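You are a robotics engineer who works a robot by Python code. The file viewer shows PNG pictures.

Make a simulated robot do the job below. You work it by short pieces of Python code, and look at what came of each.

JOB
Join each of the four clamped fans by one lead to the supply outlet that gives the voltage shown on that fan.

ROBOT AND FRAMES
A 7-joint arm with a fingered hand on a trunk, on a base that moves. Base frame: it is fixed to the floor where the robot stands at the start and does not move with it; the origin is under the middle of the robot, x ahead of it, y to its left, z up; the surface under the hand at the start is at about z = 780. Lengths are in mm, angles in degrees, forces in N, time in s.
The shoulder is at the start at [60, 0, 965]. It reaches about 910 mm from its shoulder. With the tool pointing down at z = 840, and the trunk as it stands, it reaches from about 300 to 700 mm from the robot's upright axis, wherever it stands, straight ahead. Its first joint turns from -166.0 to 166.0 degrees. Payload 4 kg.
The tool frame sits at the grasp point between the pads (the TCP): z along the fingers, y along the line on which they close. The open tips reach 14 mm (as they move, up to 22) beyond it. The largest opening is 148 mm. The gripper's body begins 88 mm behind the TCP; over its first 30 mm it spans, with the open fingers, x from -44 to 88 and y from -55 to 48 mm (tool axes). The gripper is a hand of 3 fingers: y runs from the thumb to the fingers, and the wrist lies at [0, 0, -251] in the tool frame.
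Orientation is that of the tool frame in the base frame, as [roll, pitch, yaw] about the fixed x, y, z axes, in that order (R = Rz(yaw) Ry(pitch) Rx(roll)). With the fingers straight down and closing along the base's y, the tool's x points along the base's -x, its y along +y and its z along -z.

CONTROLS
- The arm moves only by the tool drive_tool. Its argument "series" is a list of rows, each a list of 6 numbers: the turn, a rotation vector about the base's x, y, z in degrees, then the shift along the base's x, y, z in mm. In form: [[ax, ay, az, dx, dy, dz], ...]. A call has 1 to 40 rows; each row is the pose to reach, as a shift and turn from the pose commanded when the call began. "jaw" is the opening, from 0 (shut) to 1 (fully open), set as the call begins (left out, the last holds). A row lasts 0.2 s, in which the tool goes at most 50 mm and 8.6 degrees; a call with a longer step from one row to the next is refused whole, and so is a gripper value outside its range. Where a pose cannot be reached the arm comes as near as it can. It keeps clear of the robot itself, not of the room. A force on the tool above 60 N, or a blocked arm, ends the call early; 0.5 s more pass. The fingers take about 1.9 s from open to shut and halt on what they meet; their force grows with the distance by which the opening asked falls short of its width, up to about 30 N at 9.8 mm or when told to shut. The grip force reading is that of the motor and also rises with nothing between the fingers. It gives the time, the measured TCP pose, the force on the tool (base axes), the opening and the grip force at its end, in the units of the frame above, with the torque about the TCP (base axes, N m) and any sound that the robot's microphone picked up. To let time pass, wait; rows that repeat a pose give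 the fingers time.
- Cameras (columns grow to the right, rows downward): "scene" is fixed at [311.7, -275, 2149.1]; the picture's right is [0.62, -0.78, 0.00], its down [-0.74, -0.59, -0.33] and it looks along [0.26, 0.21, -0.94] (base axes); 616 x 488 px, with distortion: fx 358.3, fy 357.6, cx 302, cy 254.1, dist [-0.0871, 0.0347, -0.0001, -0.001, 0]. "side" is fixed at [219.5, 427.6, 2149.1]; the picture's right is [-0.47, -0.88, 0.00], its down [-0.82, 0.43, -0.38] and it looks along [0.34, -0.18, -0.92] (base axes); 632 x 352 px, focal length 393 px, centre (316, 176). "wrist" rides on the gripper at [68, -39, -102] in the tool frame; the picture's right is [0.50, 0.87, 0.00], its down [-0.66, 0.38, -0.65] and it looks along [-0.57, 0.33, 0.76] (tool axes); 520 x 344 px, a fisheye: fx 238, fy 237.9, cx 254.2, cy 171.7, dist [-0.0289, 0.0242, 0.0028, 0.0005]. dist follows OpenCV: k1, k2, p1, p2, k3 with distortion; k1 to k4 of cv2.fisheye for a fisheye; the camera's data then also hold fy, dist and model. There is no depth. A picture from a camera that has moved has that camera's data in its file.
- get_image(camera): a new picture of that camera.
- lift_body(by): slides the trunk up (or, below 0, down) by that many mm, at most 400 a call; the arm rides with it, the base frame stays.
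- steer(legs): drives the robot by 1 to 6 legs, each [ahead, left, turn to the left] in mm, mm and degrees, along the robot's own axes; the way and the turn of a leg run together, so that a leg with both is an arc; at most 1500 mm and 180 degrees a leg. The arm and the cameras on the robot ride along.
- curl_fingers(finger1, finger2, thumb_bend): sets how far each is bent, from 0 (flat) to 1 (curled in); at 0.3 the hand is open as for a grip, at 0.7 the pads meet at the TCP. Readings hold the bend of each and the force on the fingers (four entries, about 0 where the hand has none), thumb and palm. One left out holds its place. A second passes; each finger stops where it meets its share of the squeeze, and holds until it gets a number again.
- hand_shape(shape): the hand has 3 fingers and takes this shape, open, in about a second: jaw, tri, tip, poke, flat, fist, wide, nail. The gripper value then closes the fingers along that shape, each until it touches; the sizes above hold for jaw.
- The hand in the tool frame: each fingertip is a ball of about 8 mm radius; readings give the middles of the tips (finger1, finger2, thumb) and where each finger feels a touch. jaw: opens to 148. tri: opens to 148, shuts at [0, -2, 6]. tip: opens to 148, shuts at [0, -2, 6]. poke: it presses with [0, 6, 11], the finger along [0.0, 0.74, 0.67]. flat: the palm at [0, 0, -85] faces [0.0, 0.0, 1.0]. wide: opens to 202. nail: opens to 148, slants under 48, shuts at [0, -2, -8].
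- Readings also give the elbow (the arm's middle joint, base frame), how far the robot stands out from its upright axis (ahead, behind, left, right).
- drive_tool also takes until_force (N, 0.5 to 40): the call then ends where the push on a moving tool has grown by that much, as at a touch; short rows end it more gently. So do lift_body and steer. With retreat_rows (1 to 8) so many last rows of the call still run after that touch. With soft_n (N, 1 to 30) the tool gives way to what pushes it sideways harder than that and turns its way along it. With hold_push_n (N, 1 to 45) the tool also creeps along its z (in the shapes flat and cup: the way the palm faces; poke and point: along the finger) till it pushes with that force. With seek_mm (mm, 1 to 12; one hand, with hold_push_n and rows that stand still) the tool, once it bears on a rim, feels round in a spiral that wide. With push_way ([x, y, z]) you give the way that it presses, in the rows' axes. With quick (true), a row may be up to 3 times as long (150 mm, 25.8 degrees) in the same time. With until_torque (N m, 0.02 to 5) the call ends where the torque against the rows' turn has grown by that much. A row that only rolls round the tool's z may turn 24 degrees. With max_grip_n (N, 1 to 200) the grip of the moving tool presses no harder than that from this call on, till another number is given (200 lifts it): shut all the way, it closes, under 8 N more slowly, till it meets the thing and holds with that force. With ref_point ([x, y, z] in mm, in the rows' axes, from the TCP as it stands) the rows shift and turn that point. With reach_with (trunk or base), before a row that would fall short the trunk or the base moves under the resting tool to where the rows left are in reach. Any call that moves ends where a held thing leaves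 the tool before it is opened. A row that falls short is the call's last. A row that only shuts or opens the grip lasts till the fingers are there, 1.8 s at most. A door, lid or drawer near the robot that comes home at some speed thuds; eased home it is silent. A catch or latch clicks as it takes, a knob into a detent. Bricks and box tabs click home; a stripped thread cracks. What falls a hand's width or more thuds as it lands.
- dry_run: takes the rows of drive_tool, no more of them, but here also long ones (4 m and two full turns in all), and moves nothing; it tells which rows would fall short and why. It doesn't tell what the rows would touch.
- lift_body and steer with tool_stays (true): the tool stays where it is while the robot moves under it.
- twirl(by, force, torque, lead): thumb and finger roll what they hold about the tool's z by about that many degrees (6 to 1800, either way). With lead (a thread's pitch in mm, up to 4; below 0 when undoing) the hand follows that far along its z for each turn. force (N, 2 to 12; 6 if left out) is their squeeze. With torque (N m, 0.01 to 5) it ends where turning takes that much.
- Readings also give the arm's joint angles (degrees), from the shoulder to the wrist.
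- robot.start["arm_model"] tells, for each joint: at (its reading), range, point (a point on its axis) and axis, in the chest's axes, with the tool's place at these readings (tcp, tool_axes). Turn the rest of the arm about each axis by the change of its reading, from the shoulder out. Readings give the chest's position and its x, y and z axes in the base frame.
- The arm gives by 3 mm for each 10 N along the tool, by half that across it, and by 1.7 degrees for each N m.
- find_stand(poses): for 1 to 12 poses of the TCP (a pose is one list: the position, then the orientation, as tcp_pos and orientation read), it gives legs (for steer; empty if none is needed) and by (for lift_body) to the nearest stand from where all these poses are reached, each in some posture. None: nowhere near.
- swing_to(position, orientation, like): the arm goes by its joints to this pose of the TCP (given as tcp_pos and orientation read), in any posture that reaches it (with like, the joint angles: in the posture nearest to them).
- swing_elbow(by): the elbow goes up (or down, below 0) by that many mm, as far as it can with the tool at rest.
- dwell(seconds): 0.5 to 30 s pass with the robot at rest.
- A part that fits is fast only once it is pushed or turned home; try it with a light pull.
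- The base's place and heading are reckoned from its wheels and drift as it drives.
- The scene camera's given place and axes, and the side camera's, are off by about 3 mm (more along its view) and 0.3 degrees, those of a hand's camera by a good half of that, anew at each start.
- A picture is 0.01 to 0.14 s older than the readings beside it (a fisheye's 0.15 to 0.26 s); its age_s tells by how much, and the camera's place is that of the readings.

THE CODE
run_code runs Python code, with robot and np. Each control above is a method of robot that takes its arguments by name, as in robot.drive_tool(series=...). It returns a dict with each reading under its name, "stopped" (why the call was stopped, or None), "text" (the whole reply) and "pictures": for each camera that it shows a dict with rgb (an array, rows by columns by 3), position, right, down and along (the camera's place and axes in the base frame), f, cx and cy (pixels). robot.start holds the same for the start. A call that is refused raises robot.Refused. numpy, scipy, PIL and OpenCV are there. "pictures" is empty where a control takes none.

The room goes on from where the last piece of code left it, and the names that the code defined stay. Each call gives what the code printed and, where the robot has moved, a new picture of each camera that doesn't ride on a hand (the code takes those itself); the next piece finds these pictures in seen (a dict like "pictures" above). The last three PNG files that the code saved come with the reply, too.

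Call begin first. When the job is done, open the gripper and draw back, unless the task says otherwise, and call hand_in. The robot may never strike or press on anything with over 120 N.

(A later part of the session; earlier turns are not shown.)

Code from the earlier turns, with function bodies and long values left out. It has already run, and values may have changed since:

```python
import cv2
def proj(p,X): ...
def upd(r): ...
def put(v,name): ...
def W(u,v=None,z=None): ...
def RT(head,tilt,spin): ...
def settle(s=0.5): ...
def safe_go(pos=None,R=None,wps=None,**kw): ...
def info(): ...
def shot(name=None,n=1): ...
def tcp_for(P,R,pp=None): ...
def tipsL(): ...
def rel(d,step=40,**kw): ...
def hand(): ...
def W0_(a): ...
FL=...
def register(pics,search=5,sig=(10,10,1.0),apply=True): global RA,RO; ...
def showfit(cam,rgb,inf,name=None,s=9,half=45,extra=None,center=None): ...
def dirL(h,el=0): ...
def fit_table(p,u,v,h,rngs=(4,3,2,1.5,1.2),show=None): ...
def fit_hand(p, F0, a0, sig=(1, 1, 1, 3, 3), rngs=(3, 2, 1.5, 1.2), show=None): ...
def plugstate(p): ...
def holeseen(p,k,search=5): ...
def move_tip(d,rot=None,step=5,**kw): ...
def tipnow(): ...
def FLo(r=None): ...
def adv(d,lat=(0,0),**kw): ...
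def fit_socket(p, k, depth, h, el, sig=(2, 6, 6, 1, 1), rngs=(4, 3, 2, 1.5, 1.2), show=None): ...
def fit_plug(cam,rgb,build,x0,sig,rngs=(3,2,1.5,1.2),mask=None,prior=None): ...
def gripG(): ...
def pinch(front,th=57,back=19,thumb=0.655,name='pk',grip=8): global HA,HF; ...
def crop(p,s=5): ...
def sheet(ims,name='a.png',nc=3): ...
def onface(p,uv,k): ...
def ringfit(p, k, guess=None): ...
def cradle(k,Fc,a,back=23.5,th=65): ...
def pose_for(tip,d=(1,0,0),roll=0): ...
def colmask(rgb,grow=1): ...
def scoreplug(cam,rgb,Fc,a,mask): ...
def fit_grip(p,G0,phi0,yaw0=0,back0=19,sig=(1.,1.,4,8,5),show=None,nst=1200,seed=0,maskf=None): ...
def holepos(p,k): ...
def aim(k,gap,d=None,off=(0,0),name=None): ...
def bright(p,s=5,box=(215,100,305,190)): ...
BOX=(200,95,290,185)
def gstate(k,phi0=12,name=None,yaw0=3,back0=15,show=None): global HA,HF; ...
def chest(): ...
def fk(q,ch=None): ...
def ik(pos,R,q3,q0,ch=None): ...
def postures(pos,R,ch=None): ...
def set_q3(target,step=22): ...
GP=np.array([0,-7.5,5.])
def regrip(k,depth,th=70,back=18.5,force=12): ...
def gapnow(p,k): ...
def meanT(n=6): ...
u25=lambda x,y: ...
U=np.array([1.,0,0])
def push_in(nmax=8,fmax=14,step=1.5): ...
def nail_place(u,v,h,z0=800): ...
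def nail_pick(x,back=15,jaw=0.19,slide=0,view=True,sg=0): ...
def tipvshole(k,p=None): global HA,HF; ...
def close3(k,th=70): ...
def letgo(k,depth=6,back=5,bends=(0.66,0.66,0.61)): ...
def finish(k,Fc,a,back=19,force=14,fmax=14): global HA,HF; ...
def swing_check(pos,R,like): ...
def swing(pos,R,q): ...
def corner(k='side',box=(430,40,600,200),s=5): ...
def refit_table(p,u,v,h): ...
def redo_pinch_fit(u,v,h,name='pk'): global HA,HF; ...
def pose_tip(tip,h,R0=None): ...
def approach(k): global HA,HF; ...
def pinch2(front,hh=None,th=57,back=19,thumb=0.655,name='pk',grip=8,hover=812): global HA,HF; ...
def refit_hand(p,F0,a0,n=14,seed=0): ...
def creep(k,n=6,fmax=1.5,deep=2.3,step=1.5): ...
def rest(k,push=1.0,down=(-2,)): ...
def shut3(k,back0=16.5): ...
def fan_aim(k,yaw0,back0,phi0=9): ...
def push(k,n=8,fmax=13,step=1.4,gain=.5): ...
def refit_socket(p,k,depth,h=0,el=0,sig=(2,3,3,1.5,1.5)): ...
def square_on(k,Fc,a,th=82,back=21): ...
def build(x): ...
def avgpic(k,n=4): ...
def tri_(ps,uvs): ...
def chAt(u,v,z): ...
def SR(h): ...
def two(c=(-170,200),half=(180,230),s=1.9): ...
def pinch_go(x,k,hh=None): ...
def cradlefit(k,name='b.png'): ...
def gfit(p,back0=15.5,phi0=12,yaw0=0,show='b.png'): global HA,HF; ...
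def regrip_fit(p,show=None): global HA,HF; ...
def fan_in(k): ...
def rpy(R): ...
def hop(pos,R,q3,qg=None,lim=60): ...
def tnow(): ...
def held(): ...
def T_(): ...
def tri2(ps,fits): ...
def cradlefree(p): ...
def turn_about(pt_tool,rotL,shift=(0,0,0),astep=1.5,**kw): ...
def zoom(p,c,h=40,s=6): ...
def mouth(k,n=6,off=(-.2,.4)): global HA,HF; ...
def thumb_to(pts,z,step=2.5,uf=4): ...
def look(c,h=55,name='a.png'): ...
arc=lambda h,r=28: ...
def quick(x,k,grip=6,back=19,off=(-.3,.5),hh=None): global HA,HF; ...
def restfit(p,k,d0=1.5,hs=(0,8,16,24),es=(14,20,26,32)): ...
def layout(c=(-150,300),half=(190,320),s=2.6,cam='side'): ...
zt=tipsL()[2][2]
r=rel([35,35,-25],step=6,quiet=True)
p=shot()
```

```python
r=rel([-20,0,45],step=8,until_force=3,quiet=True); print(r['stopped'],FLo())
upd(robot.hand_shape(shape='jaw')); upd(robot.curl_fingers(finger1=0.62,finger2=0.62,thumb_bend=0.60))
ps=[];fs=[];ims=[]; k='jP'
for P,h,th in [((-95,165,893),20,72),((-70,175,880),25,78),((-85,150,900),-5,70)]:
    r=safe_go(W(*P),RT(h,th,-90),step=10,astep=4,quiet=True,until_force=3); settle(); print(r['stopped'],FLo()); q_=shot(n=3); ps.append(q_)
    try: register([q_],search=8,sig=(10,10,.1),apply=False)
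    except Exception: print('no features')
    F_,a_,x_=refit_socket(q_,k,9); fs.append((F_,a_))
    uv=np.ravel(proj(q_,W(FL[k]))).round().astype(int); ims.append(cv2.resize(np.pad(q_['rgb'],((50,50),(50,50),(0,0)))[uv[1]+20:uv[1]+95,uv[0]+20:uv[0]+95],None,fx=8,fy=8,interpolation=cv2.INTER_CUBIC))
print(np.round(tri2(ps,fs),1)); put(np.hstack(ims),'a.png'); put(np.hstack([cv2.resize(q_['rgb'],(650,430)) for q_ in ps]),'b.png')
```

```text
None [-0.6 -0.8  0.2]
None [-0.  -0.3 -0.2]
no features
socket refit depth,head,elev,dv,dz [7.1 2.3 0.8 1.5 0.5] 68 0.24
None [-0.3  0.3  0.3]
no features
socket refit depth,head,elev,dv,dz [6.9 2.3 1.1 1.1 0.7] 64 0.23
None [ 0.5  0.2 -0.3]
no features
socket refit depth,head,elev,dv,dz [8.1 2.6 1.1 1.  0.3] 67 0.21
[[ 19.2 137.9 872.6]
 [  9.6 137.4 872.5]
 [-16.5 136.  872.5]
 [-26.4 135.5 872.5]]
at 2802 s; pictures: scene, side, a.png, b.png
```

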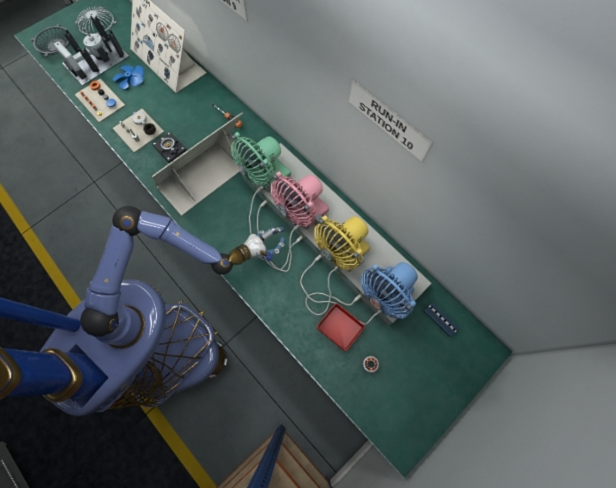

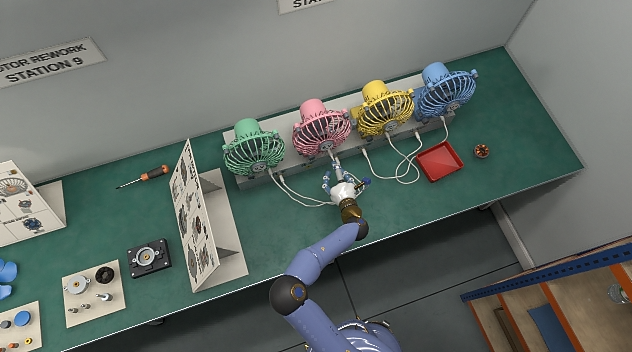

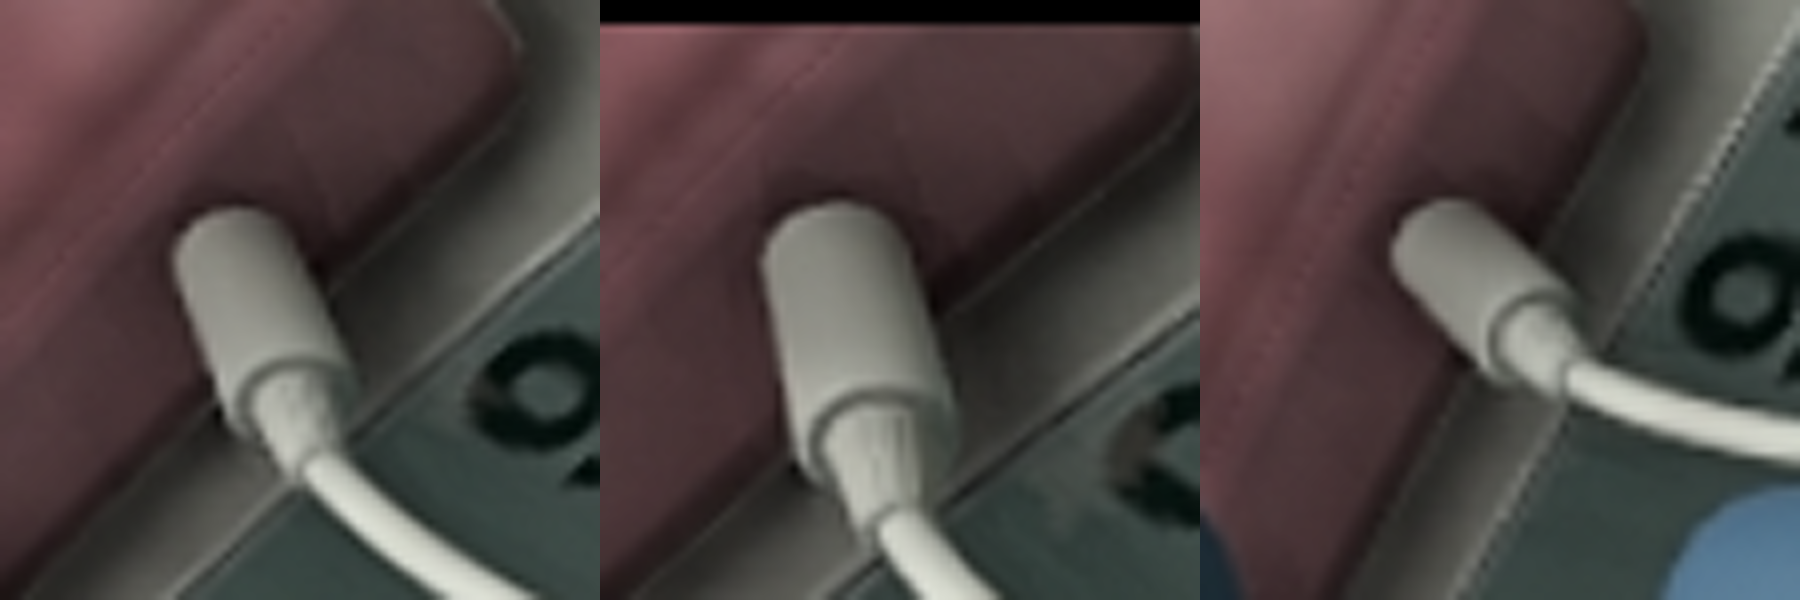

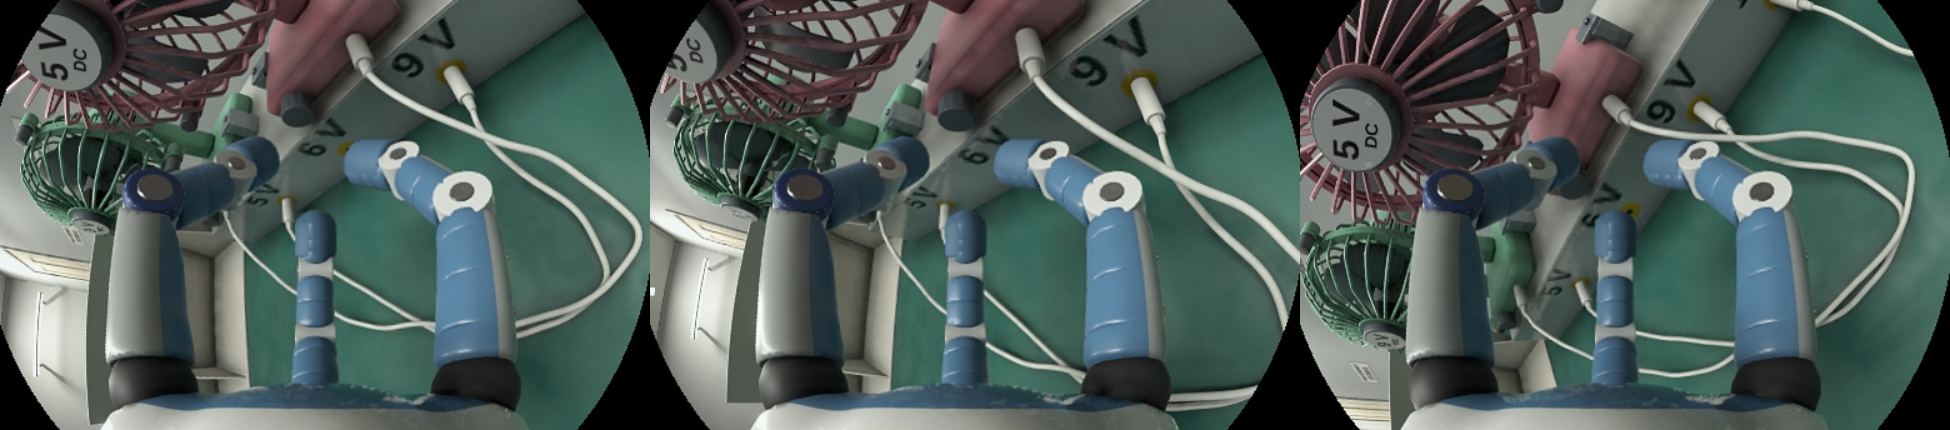

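```python
f9=[]
for q_ in ps:
    F_,a_,x_=refit_socket(q_,'o9',9); f9.append((F_,a_))
print(np.round(tri2(ps,f9),1))
for idx in ([0,1],[1,2]): print(np.round(tri2([ps[i] for i in idx],[f9[i] for i in idx])[1],1),np.round(tri2([ps[i] for i in idx],[fs[i] for i in idx])[1],1))
def depth_fixed(p,k,dv=0,dz=0):
    return fit_socket(p,k,8.5,0,0,sig=(2.5,3,3,.05,.05),rngs=(4,3,2,1.5,1.2))[2][0]
```

```text
socket refit depth,head,elev,dv,dz [10.   1.5  3.5  1.2  0.8] 68 0.22
socket refit depth,head,elev,dv,dz [9.8 1.4 3.8 0.9 0.7] 66 0.22
socket refit depth,head,elev,dv,dz [10.2  1.9  2.9  0.4  0.7] 66 0.21
[[  5.8 110.6 813.1]
 [ -3.9 110.2 813.1]
 [-29.9 109.3 812.6]
 [-39.7 109.  812.3]]
[ -9.2 108.7 818.7] [ 14.5 139.6 869.9]
[ -3.3 110.2 812.4] [ 10.4 137.5 872.1]
at 2802 s; pictures: a.png
```

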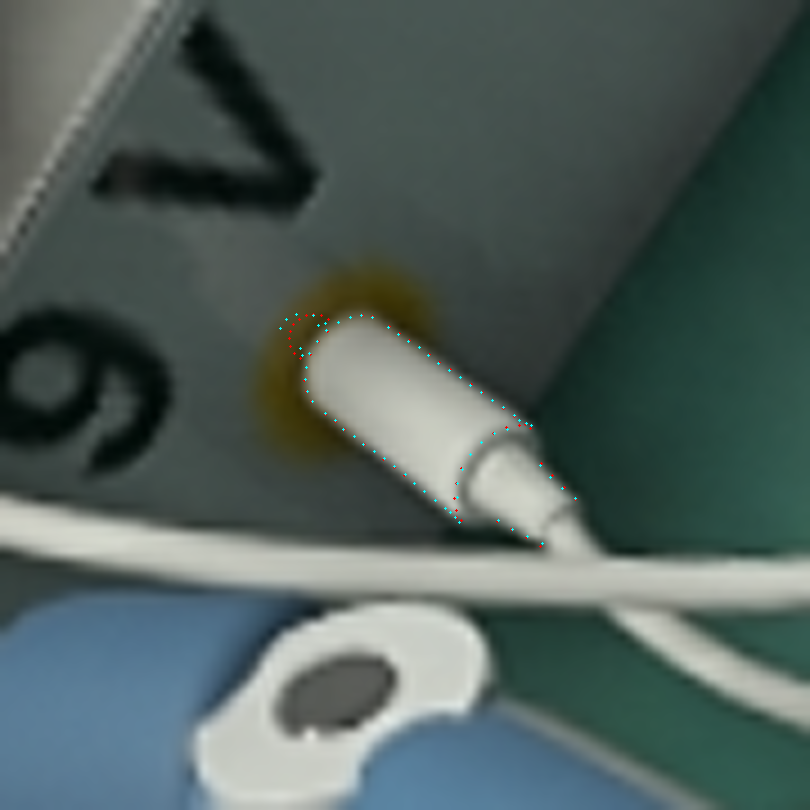

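```python
k='jP'; R=RT(0,82,-90)
upd(robot.curl_fingers(finger1=0.63,finger2=0.63,thumb_bend=0.60))
r=safe_go(wps=[(W(-80,141,878),RT(0,78,-90)),(tcp_for(W(-48,139,872),R,GP),R)],step=6,astep=3,quiet=True,until_force=2.5); print(r['stopped']); settle()
p=shot(n=3); Fc,a,x=refit_socket(p,k,8); i1=bright(p,box=BOX)
r=safe_go(tcp_for(W(Fc-34*U),R,GP),R,step=3,quiet=True,until_force=2.5); print(r['stopped'])
upd(robot.curl_fingers(finger1=0.665,finger2=0.665,thumb_bend=0.605)); settle(); p=shot(n=3); Fc,a,x=refit_socket(p,k,x[0]); hand()
Fc,a,x=square_on(k,Fc,U); print(Fc,FLo()); put(cv2.resize(shot()['rgb'],(907,600)),'b.png')
```

```text
None
socket refit depth,head,elev,dv,dz [ 7.   1.   0.6 -0.   0.7] 68 0.19
None
socket refit depth,head,elev,dv,dz [ 6.4 -1.2 -2.3  0.2  0.4] 67 0.24
tips [[13.3, 9.4, 5.7], [-14.3, 7.1, 6.2], [-0.1, -26.6, 6.3]] bend [0.66, 0.66, 0.61] ff [0.0, 0.0, 0.0, 0.0, 0.0, 0.1] gf 0.0 F [-1.8, 0.1, -0.9] touch None
tips [[11.3, 8.1, 5.1], [-14.3, 7.1, 6.2], [-0.1, -26.6, 6.3]] bend [0.67, 0.66, 0.61] ff [0.0, 0.0, 0.1, 0.0, 0.1, 0.1] gf 0.1 F [-5.1, -0.1, -0.4] touch None
socket refit depth,head,elev,dv,dz [ 5.  -0.6  1.7 -0.6  1.1] 63 0.25
[ 10.5 137.3 871.4] [-5.2 -1.  -0.6]
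at 2812 s; pictures: scene, side, a.png, b.png
```

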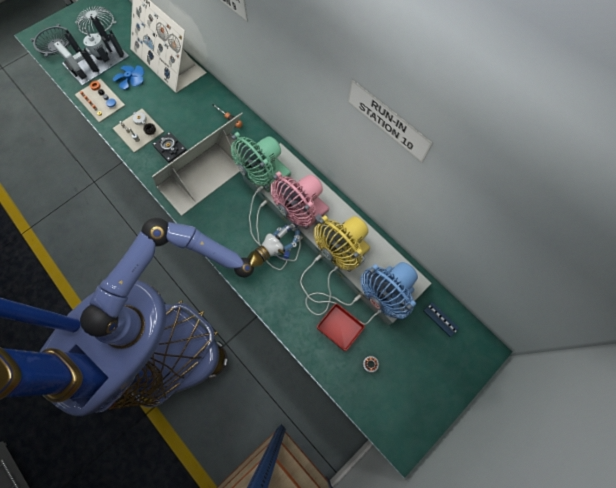

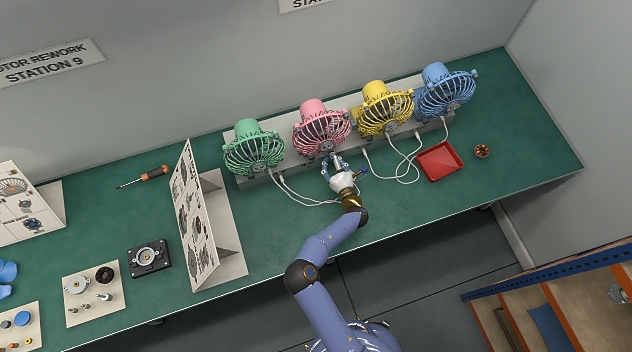

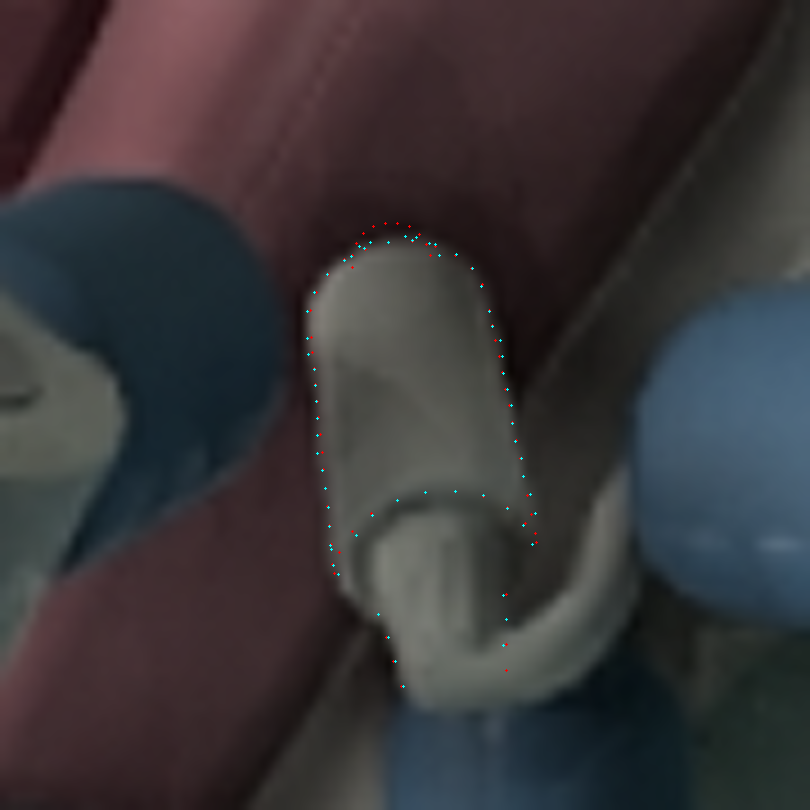

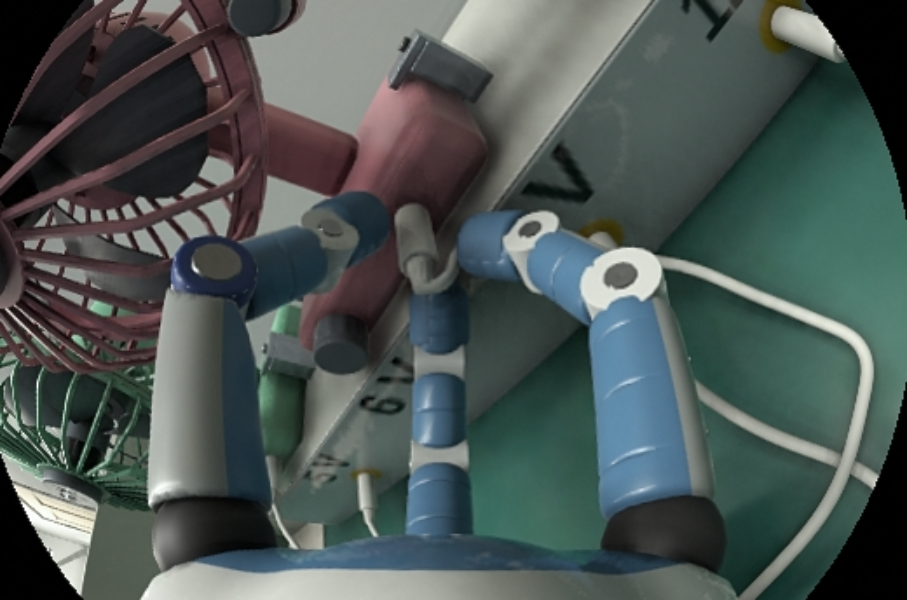

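```python
r=rel([-30,0,0],step=4,quiet=True); settle(); print(FLo()); p0=shot()
r=rel([-15,0,12],step=4,until_force=2.5,quiet=True); settle(); print(r['stopped'],FLo()); info(); p=shot(n=2)
put(np.hstack([cv2.resize(q_['rgb'],(907,600)) for q_ in (p0,p)]),'b.png')
```

```text
[-0.  -0.1 -0.3]
None [ 0.3 -0.3  0.3]
L tcp [-58.4 139.6 876.2] elbow [-425.9  392.5 1081.4] wrist [-306.8  138.7  912. ] q [-15.6, 74.1, -59.3, 103.8, -7.8, -71.1, -122.1] base [-13.4, 348.9, -0.4]
at 2817 s; pictures: scene, side, b.png
```

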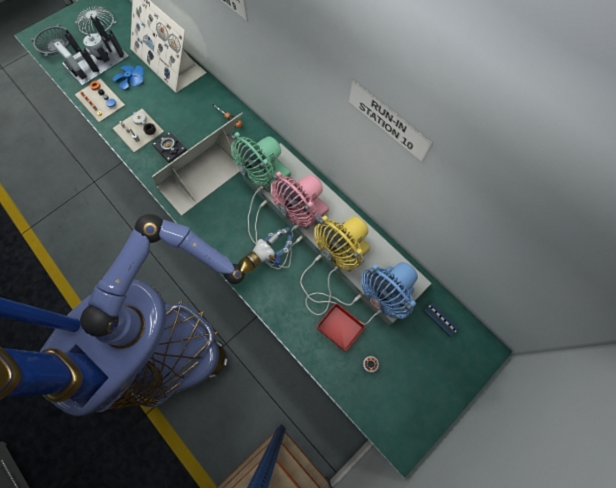

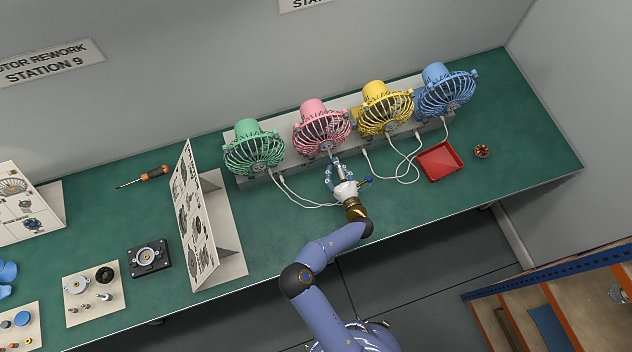

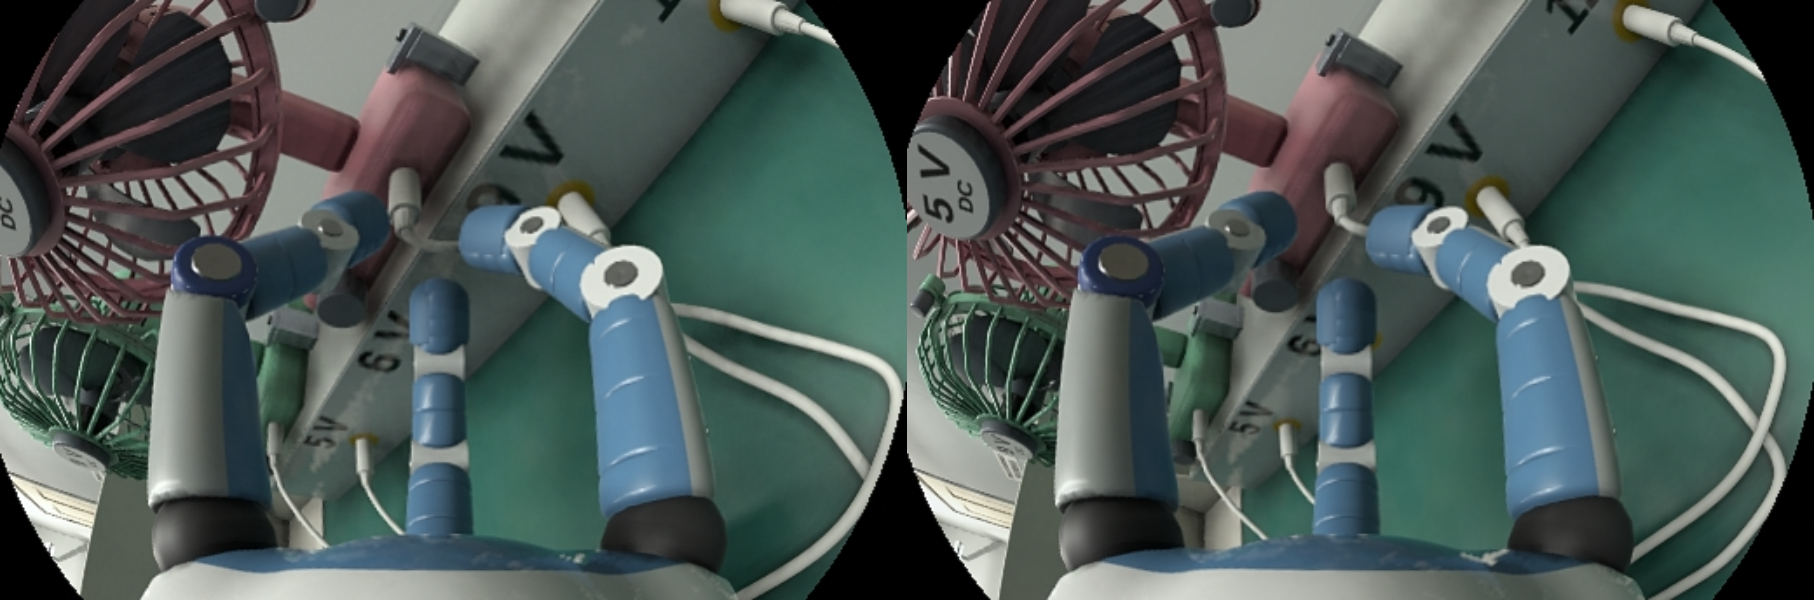

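```python
Fc=np.array([11.5,137.5,871.2]); R=RT(0,84,-90)
upd(robot.curl_fingers(finger1=0.62,finger2=0.62,thumb_bend=0.675)); hand()
r=safe_go(tcp_for(W(-48,137,885),R,GP),R,step=4,astep=2,quiet=True,until_force=2); print(r['stopped'])
r=safe_go(tcp_for(W(Fc-24*U+[0,0,14]),R,GP),R,step=3,quiet=True,until_force=2); print(r['stopped'],FLo()); settle(); print(tipsL()); hand()
p=shot(n=2); put(cv2.resize(p['rgb'],(1040,688)),'b.png')
```

```text
tips [[18.6, 11.6, 5.7], [-19.8, 11.0, 5.8], [0.2, -13.8, 5.1]] bend [0.62, 0.62, 0.67] ff [0.0, 0.1, 0.0, 0.0, 0.1, 0.0] gf 0.1 F [0.1, 0.4, -0.1] touch None
None
None [-1.6 -0.8  0.4]
[[-12.5 117.9 865.9]
 [-12.2 156.3 866.5]
 [ -9.5 136.4 890.4]]
tips [[18.6, 11.6, 5.7], [-19.8, 11.0, 5.8], [0.0, -13.1, 6.2]] bend [0.62, 0.62, 0.67] ff [0.1, 0.0, 0.1, 0.1, 0.1, 0.0] gf 0.0 F [0.2, 0.0, -0.5] touch None
at 2822 s; pictures: scene, side, b.png
```

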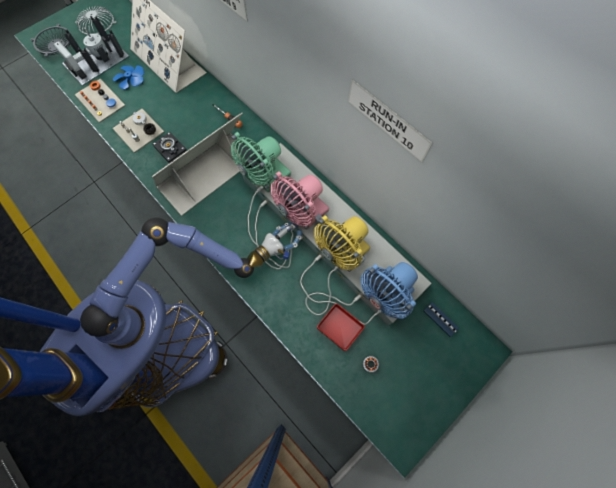

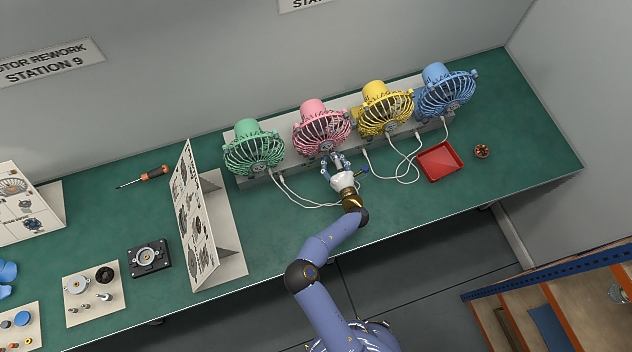

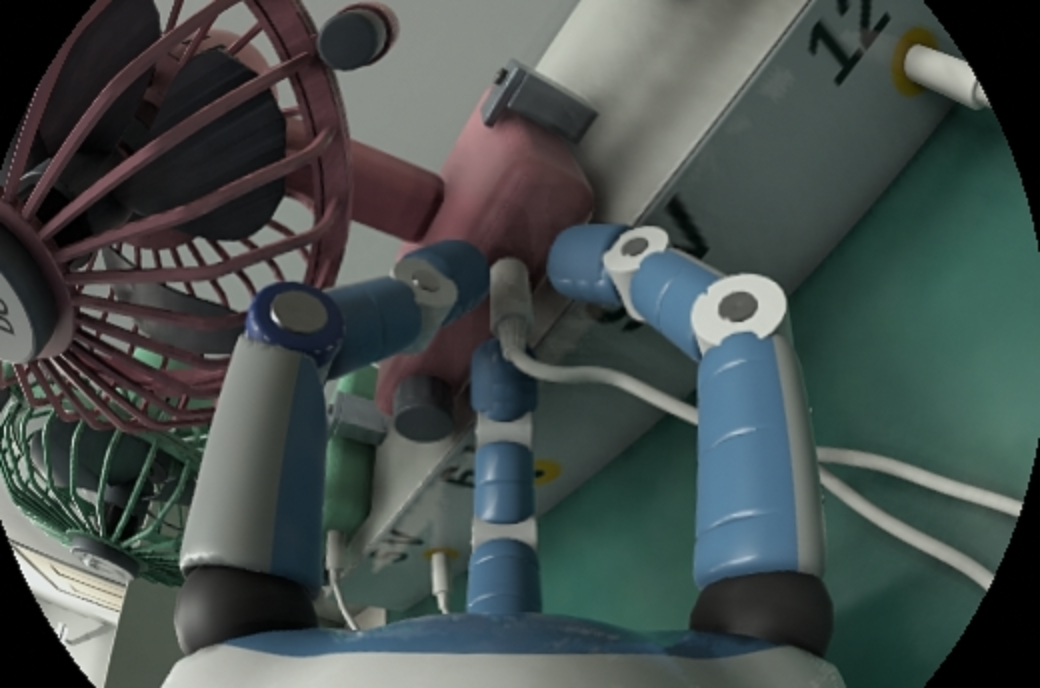

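```python
rel([0,0,-3],step=1.5,quiet=True); upd(robot.curl_fingers(finger1=0.635,finger2=0.635,thumb_bend=0.635))
rel([0,0,-6],step=1.5,quiet=True,until_force=2.5); upd(robot.curl_fingers(finger1=0.665,finger2=0.665,thumb_bend=0.605)); print(FLo())
Fc,a,x=square_on(k,Fc,U); print(Fc,FLo()); put(cv2.resize(shot()['rgb'],(907,600)),'b.png')
```

```text
[ 0.1  0.1 -0. ]
tips [[14.5, 7.4, 6.2], [-13.6, 7.7, 5.9], [-0.6, -26.8, 6.7]] bend [0.66, 0.66, 0.6] ff [0.0, 0.0, 0.0, 0.0, 0.1, 0.1] gf 0.0 F [0.0, -0.1, 0.8] touch None
socket refit depth,head,elev,dv,dz [ 4.3 -2.4 -1.3  0.9  1.1] 62 0.24
[  9.8 139.1 871.8] [0.2 0.5 0.6]
at 2828 s; pictures: scene, side, a.png, b.png
```

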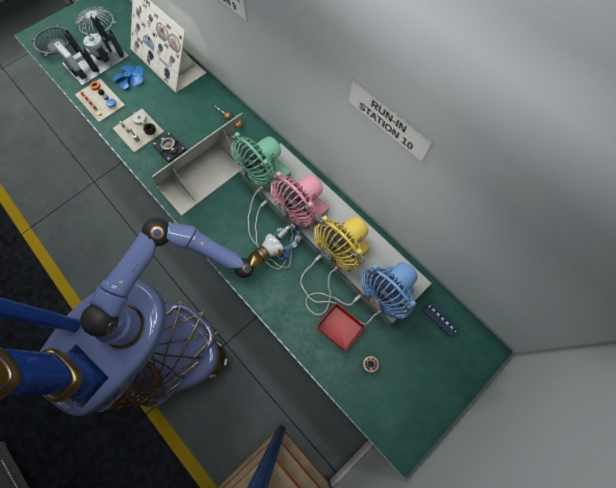

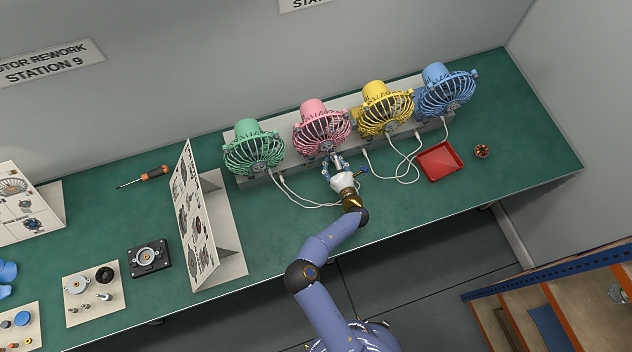

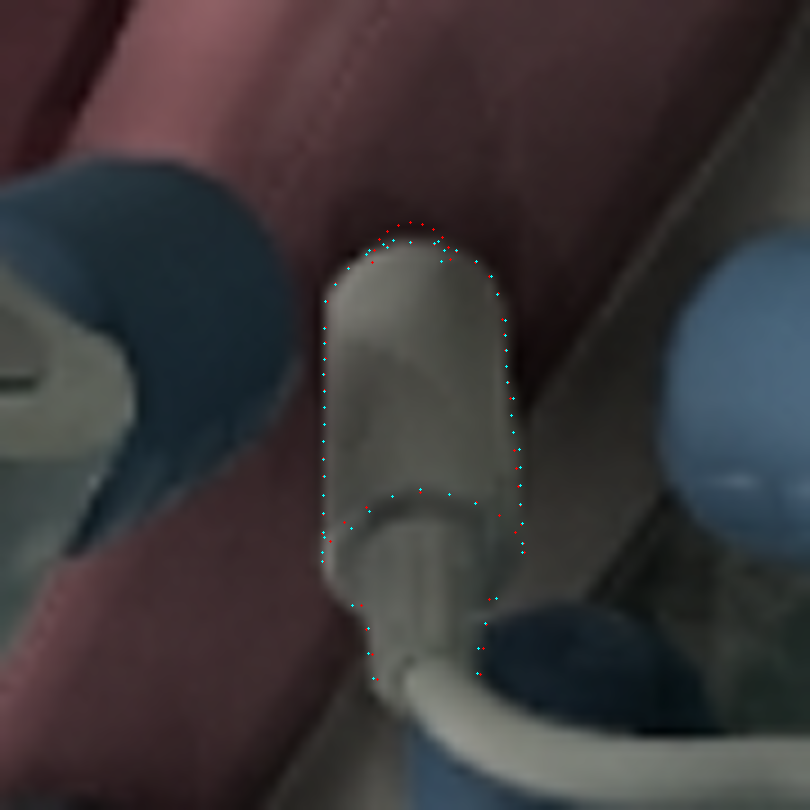

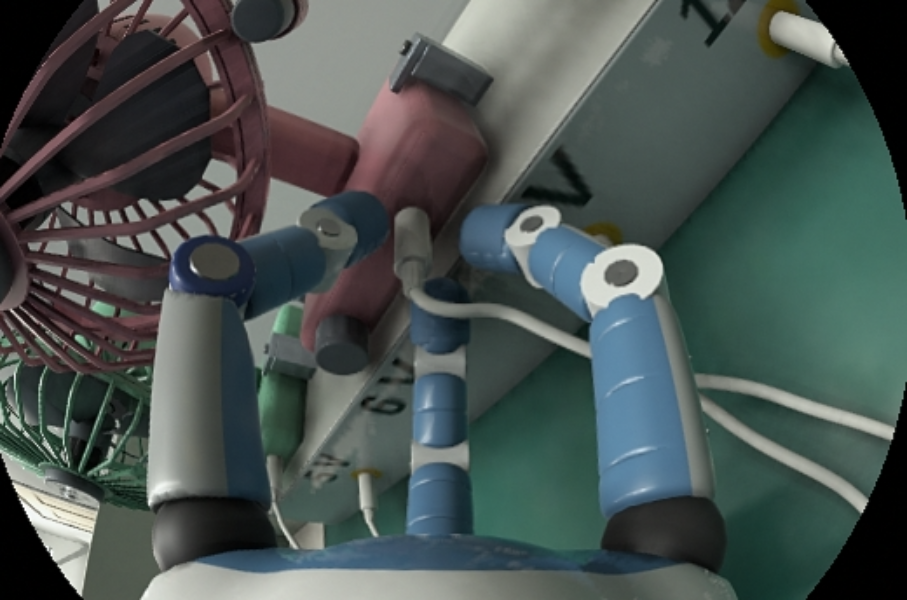

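```python
sn=finish(k,np.array([10.2,138.8,871.5]),U,back=21,fmax=15)
```

```text
to grip [ 2.4  1.1 -0. ]
tips [[5.9, 3.1, 4.8], [-7.2, 4.4, 5.0], [-0.1, -17.9, 6.0]] bend [0.7, 0.7, 0.65] ff [3.0, 3.9, 0.1, 0.1, 5.5, 0.1] gf 5.3 F [2.2, -0.1, 0.8] touch [[3.3, -0.7, 4.8], [-4.1, -1.2, 4.9], [-1.2, -12.3, 7.2]]
[ 1.9 -0.4  0.7]
tips [[4.9, 3.1, 5.0], [-6.5, 3.8, 5.3], [-0.5, -16.8, 6.2]] bend [0.71, 0.71, 0.64] ff [9.9, 11.3, 0.0, 0.0, 14.2, 0.0] gf 13.5 F [2.4, -0.7, 0.4] touch [[2.2, -0.1, 3.3], [-2.8, 0.5, 4.3], [0.0, -12.4, 5.4]]
[ 3.  -0.5  1.1]
tip [ 19.8 138.8 871.5] F [ 0.7 -0.2  1.1] tips [  4.9   3.1   5.   -6.5   3.8   5.3  -0.5 -16.8   6.2] ff [10.1 11.5 14.7]  
tip [ 20.2 136.  872.5] F [-3.   0.3  0.9] tips [  4.9   3.1   5.   -6.5   3.8   5.3  -0.3 -16.9   5. ] ff [10.5 12.5 15.8]  
tip [ 20.5 135.8 872.3] F [-6.2  0.1  1.8] tips [  4.9   3.1   5.   -6.5   3.8   5.3  -0.3 -16.9   5. ] ff [10.7 12.7 17. ]  
tip [ 20.7 135.6 872.5] F [-7.1  0.2  1.3] tips [  4.9   3.1   5.   -5.8   3.1   5.2  -0.3 -16.9   5. ] ff [10.9 13.6 17.5]  
tip [ 21.8 135.9 871.2] F [-8.   0.3  1.3] tips [  4.9   3.1   5.   -5.8   3.1   5.2  -0.3 -16.9   5. ] ff [11.1 14.  17.3]  
tip [ 23.7 137.2 870.8] F [-9.5  0.7  2.3] tips [  4.9   3.1   5.   -5.8   3.1   5.2  -0.3 -16.9   5. ] ff [11.  15.6 18.3]  
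tip [ 24.  137.1 870.9] F [-13.7   1.    1. ] tips [  4.9   3.1   5.   -5.8   3.1   5.2  -0.3 -16.9   5. ] ff [11.8 17.8 18.6]  
tip [ 24.2 137.1 870.9] F [-15.8   0.4   2.1] tips [  4.9   3.1   5.   -5.7   3.2   2.6  -0.3 -16.9   5. ] ff [12.6 20.1 19.7]  
no snap [ -7.  134.2 861.4  -9.4 144.8 861.5  -4.2 139.5 881.1] [[2.0, -1.1, 4.1], [-3.8, 0.9, 4.8], [0.6, -12.4, 5.6]]
at 2841 s; pictures: scene, side, a.png
```

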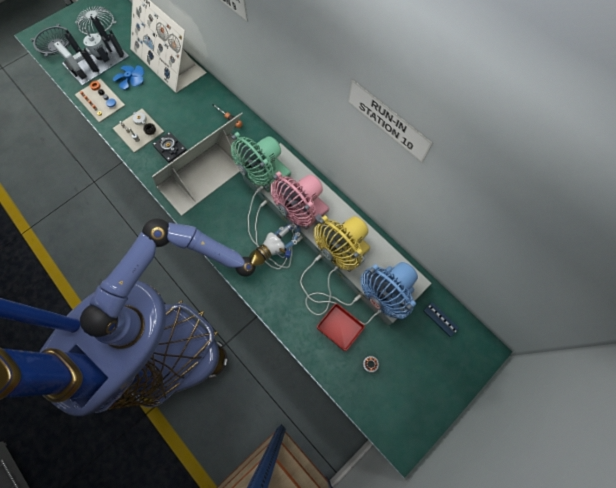

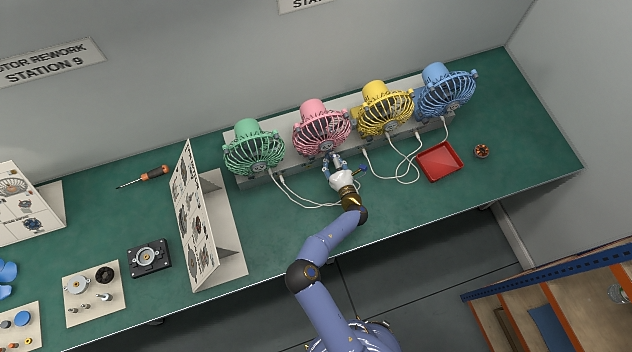

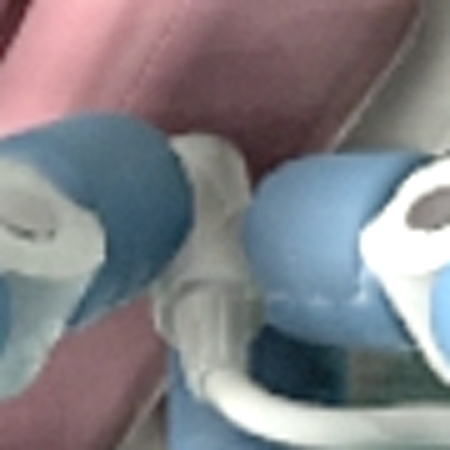

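```python
adv(0.2,(0.3,0.8)); adv(0.8,(0,0.3)); hand()
Fc,a,x=letgo(k,9,back=8,bends=(0.678,0.678,0.61)); print(Fc,FLo())
```

```text
tip [ 25.3 135.4 872.2] F [-15.9  -0.2   0.6] tips [  4.9   3.1   5.   -5.7   3.2   2.6  -0.3 -16.9   5. ] ff [12.7 20.5 19.4]  
tip [ 25.4 135.6 872.3] F [-16.7  -0.8   0.5] tips [  4.9   3.1   5.   -5.7   3.2   2.6  -0.3 -16.9   5. ] ff [12.9 21.4 19.7]  
tips [[4.9, 3.1, 5.0], [-5.7, 3.2, 2.6], [-0.3, -16.9, 5.0]] bend [0.71, 0.71, 0.64] ff [12.9, 21.4, 0.0, 0.0, 19.7, 0.0] gf 14.2 F [-16.6, 1.2, -0.2] touch [[1.5, -1.3, 4.2], [-3.8, 0.8, 5.3], [-0.2, -12.3, 5.1]]
tip [ 25.3 135.5 872.4] F [-13.   -0.5  -1.3] tips [  4.9   3.1   5.   -5.7   3.2   2.6  -0.3 -16.9   5. ] ff [12.8 18.8 18.3]  
tip [ 24.9 135.7 872.2] F [-8.2 -1.4  0.4] tips [  4.9   3.1   5.   -5.7   2.6   4.4  -0.3 -16.9   5. ] ff [11.4 15.4 17.9]  
tip [ 23.8 137.  872. ] F [-5.7 -1.2  0.6] tips [  5.3   2.7   5.   -5.7   2.6   4.4  -0.3 -16.9   5. ] ff [10.1 14.3 17.4]  
tip [ 23.4 137.1 872.1] F [-2.1 -1.6  0.3] tips [  5.3   2.7   5.   -7.    2.1   5.2  -0.3 -16.9   5. ] ff [ 9.8 13.  16.3]  
tips [[12.0, 7.6, 6.3], [-12.2, 7.5, 5.8], [-0.5, -23.8, 6.5]] bend [0.67, 0.67, 0.62] ff [0.5, 0.1, 0.1, 0.0, 0.0, 0.1] gf 0.1 F [0.3, 0.3, -0.1] touch [[8.6, 8.7, 14.8], None, None]
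socket fit depth,head,elev,dv,dz [8.0, -1.1, -0.9, 0.4, 1.4] 60 0.21
[ 13.5 138.4 872.1] [-0.4 -0.2 -0.3]
at 2849 s; pictures: scene, side, a.png
```

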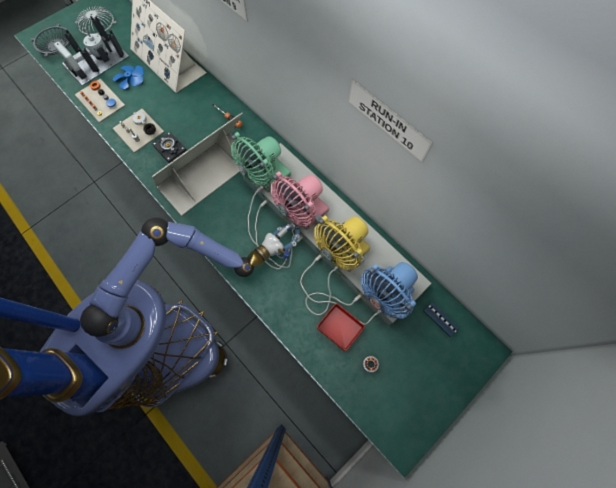

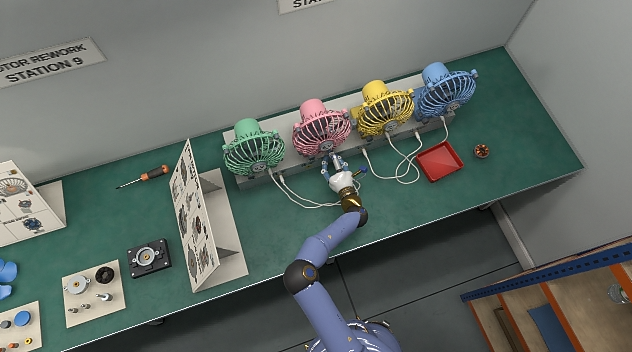

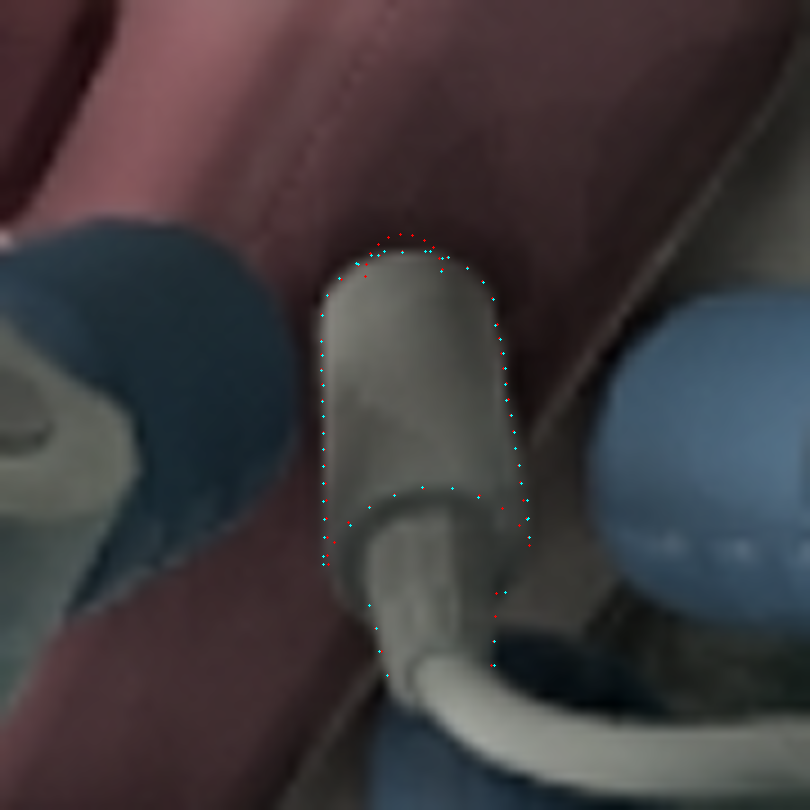

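```python
info(); hand()
p=shot(n=2); a=bright(p)
rel([-13,0,0],step=3,until_force=3); settle(); hand()
p=shot(n=2); b=bright(p)
print(a.shape,b.shape)
put(np.vstack([a,b]) if a.shape[1]>a.shape[0] else np.hstack([a,b]),'a.png')
```

```text
L tcp [-17.3 138.9 867.1] elbow [-412.   377.4 1062.8] wrist [-265.8  138.9  902.5] q [-12.9, 77.1, -58.3, 93.2, -6.8, -64.3, -121.5] base [-13.5, 348.9, -0.4]
tips [[12.0, 7.6, 6.3], [-12.2, 7.5, 5.8], [-0.5, -23.8, 6.5]] bend [0.67, 0.67, 0.62] ff [0.5, 0.1, 0.1, 0.0, 0.0, 0.1] gf 0.1 F [0.3, 0.3, -0.1] touch [[8.6, 8.7, 14.8], None, None]
t 2850.6 pos [726.2, 96.1, 868.1] ori [-98.1, -0.2, -98.5] F [1.1, 0.8, -0.9] w 18.4 gf 0.1 stop: None
tips [[12.0, 7.6, 6.3], [-12.2, 7.5, 5.8], [-0.5, -23.8, 6.5]] bend [0.67, 0.67, 0.62] ff [0.1, 0.1, 0.0, 0.0, 0.1, 0.0] gf 0.1 F [-0.4, -0.1, 0.0] touch None
(450, 450, 3) (450, 450, 3)
at 2851 s; pictures: scene, side, a.png
```

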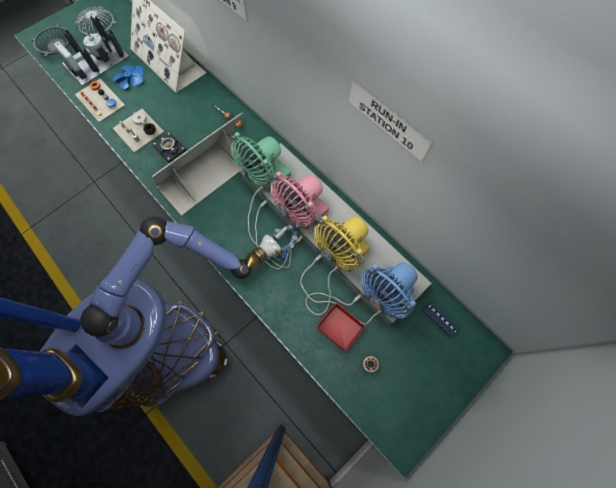

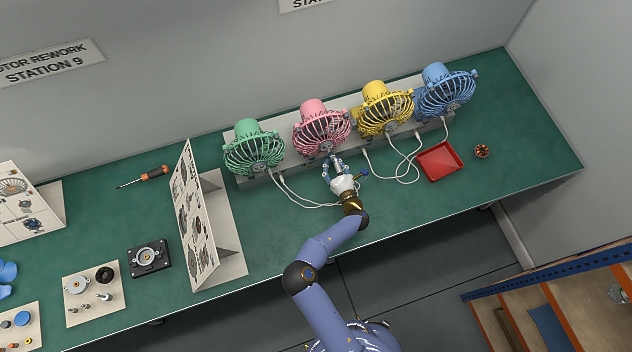

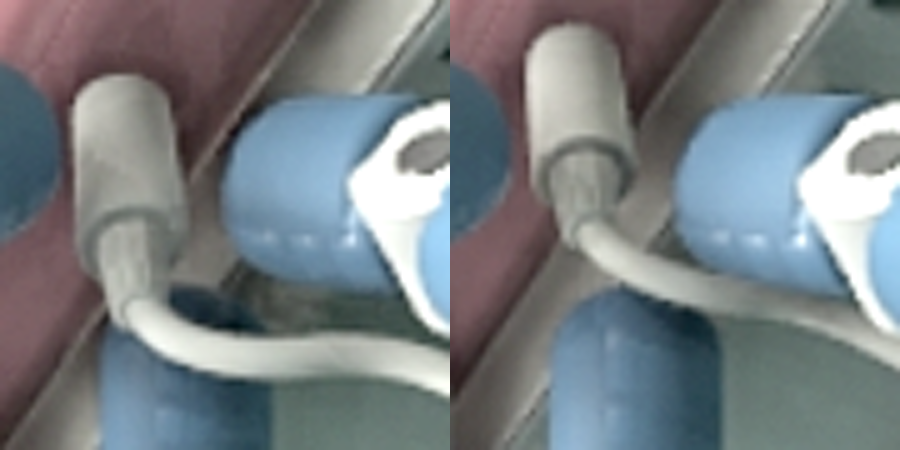

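```python
upd(robot.curl_fingers(finger1=0.60,finger2=0.60,thumb_bend=0.58)); settle(); hand()
p=shot(n=2); put(cv2.resize(p['rgb'],(1300,860),interpolation=cv2.INTER_CUBIC),'a.png'); print(tipsL())
```

```text
tips [[23.1, 12.4, 6.5], [-23.1, 12.9, 6.3], [-0.2, -31.4, 5.6]] bend [0.6, 0.6, 0.57] ff [0.0, 0.0, 0.1, 0.1, 0.0, 0.0] gf 0.0 F [0.0, 0.3, -0.1] touch None
[[-22.9 117.1 854.8]
 [-23.2 163.3 854.2]
 [-17.7 140.5 898.2]]
at 2853 s; pictures: scene, side, a.png
```

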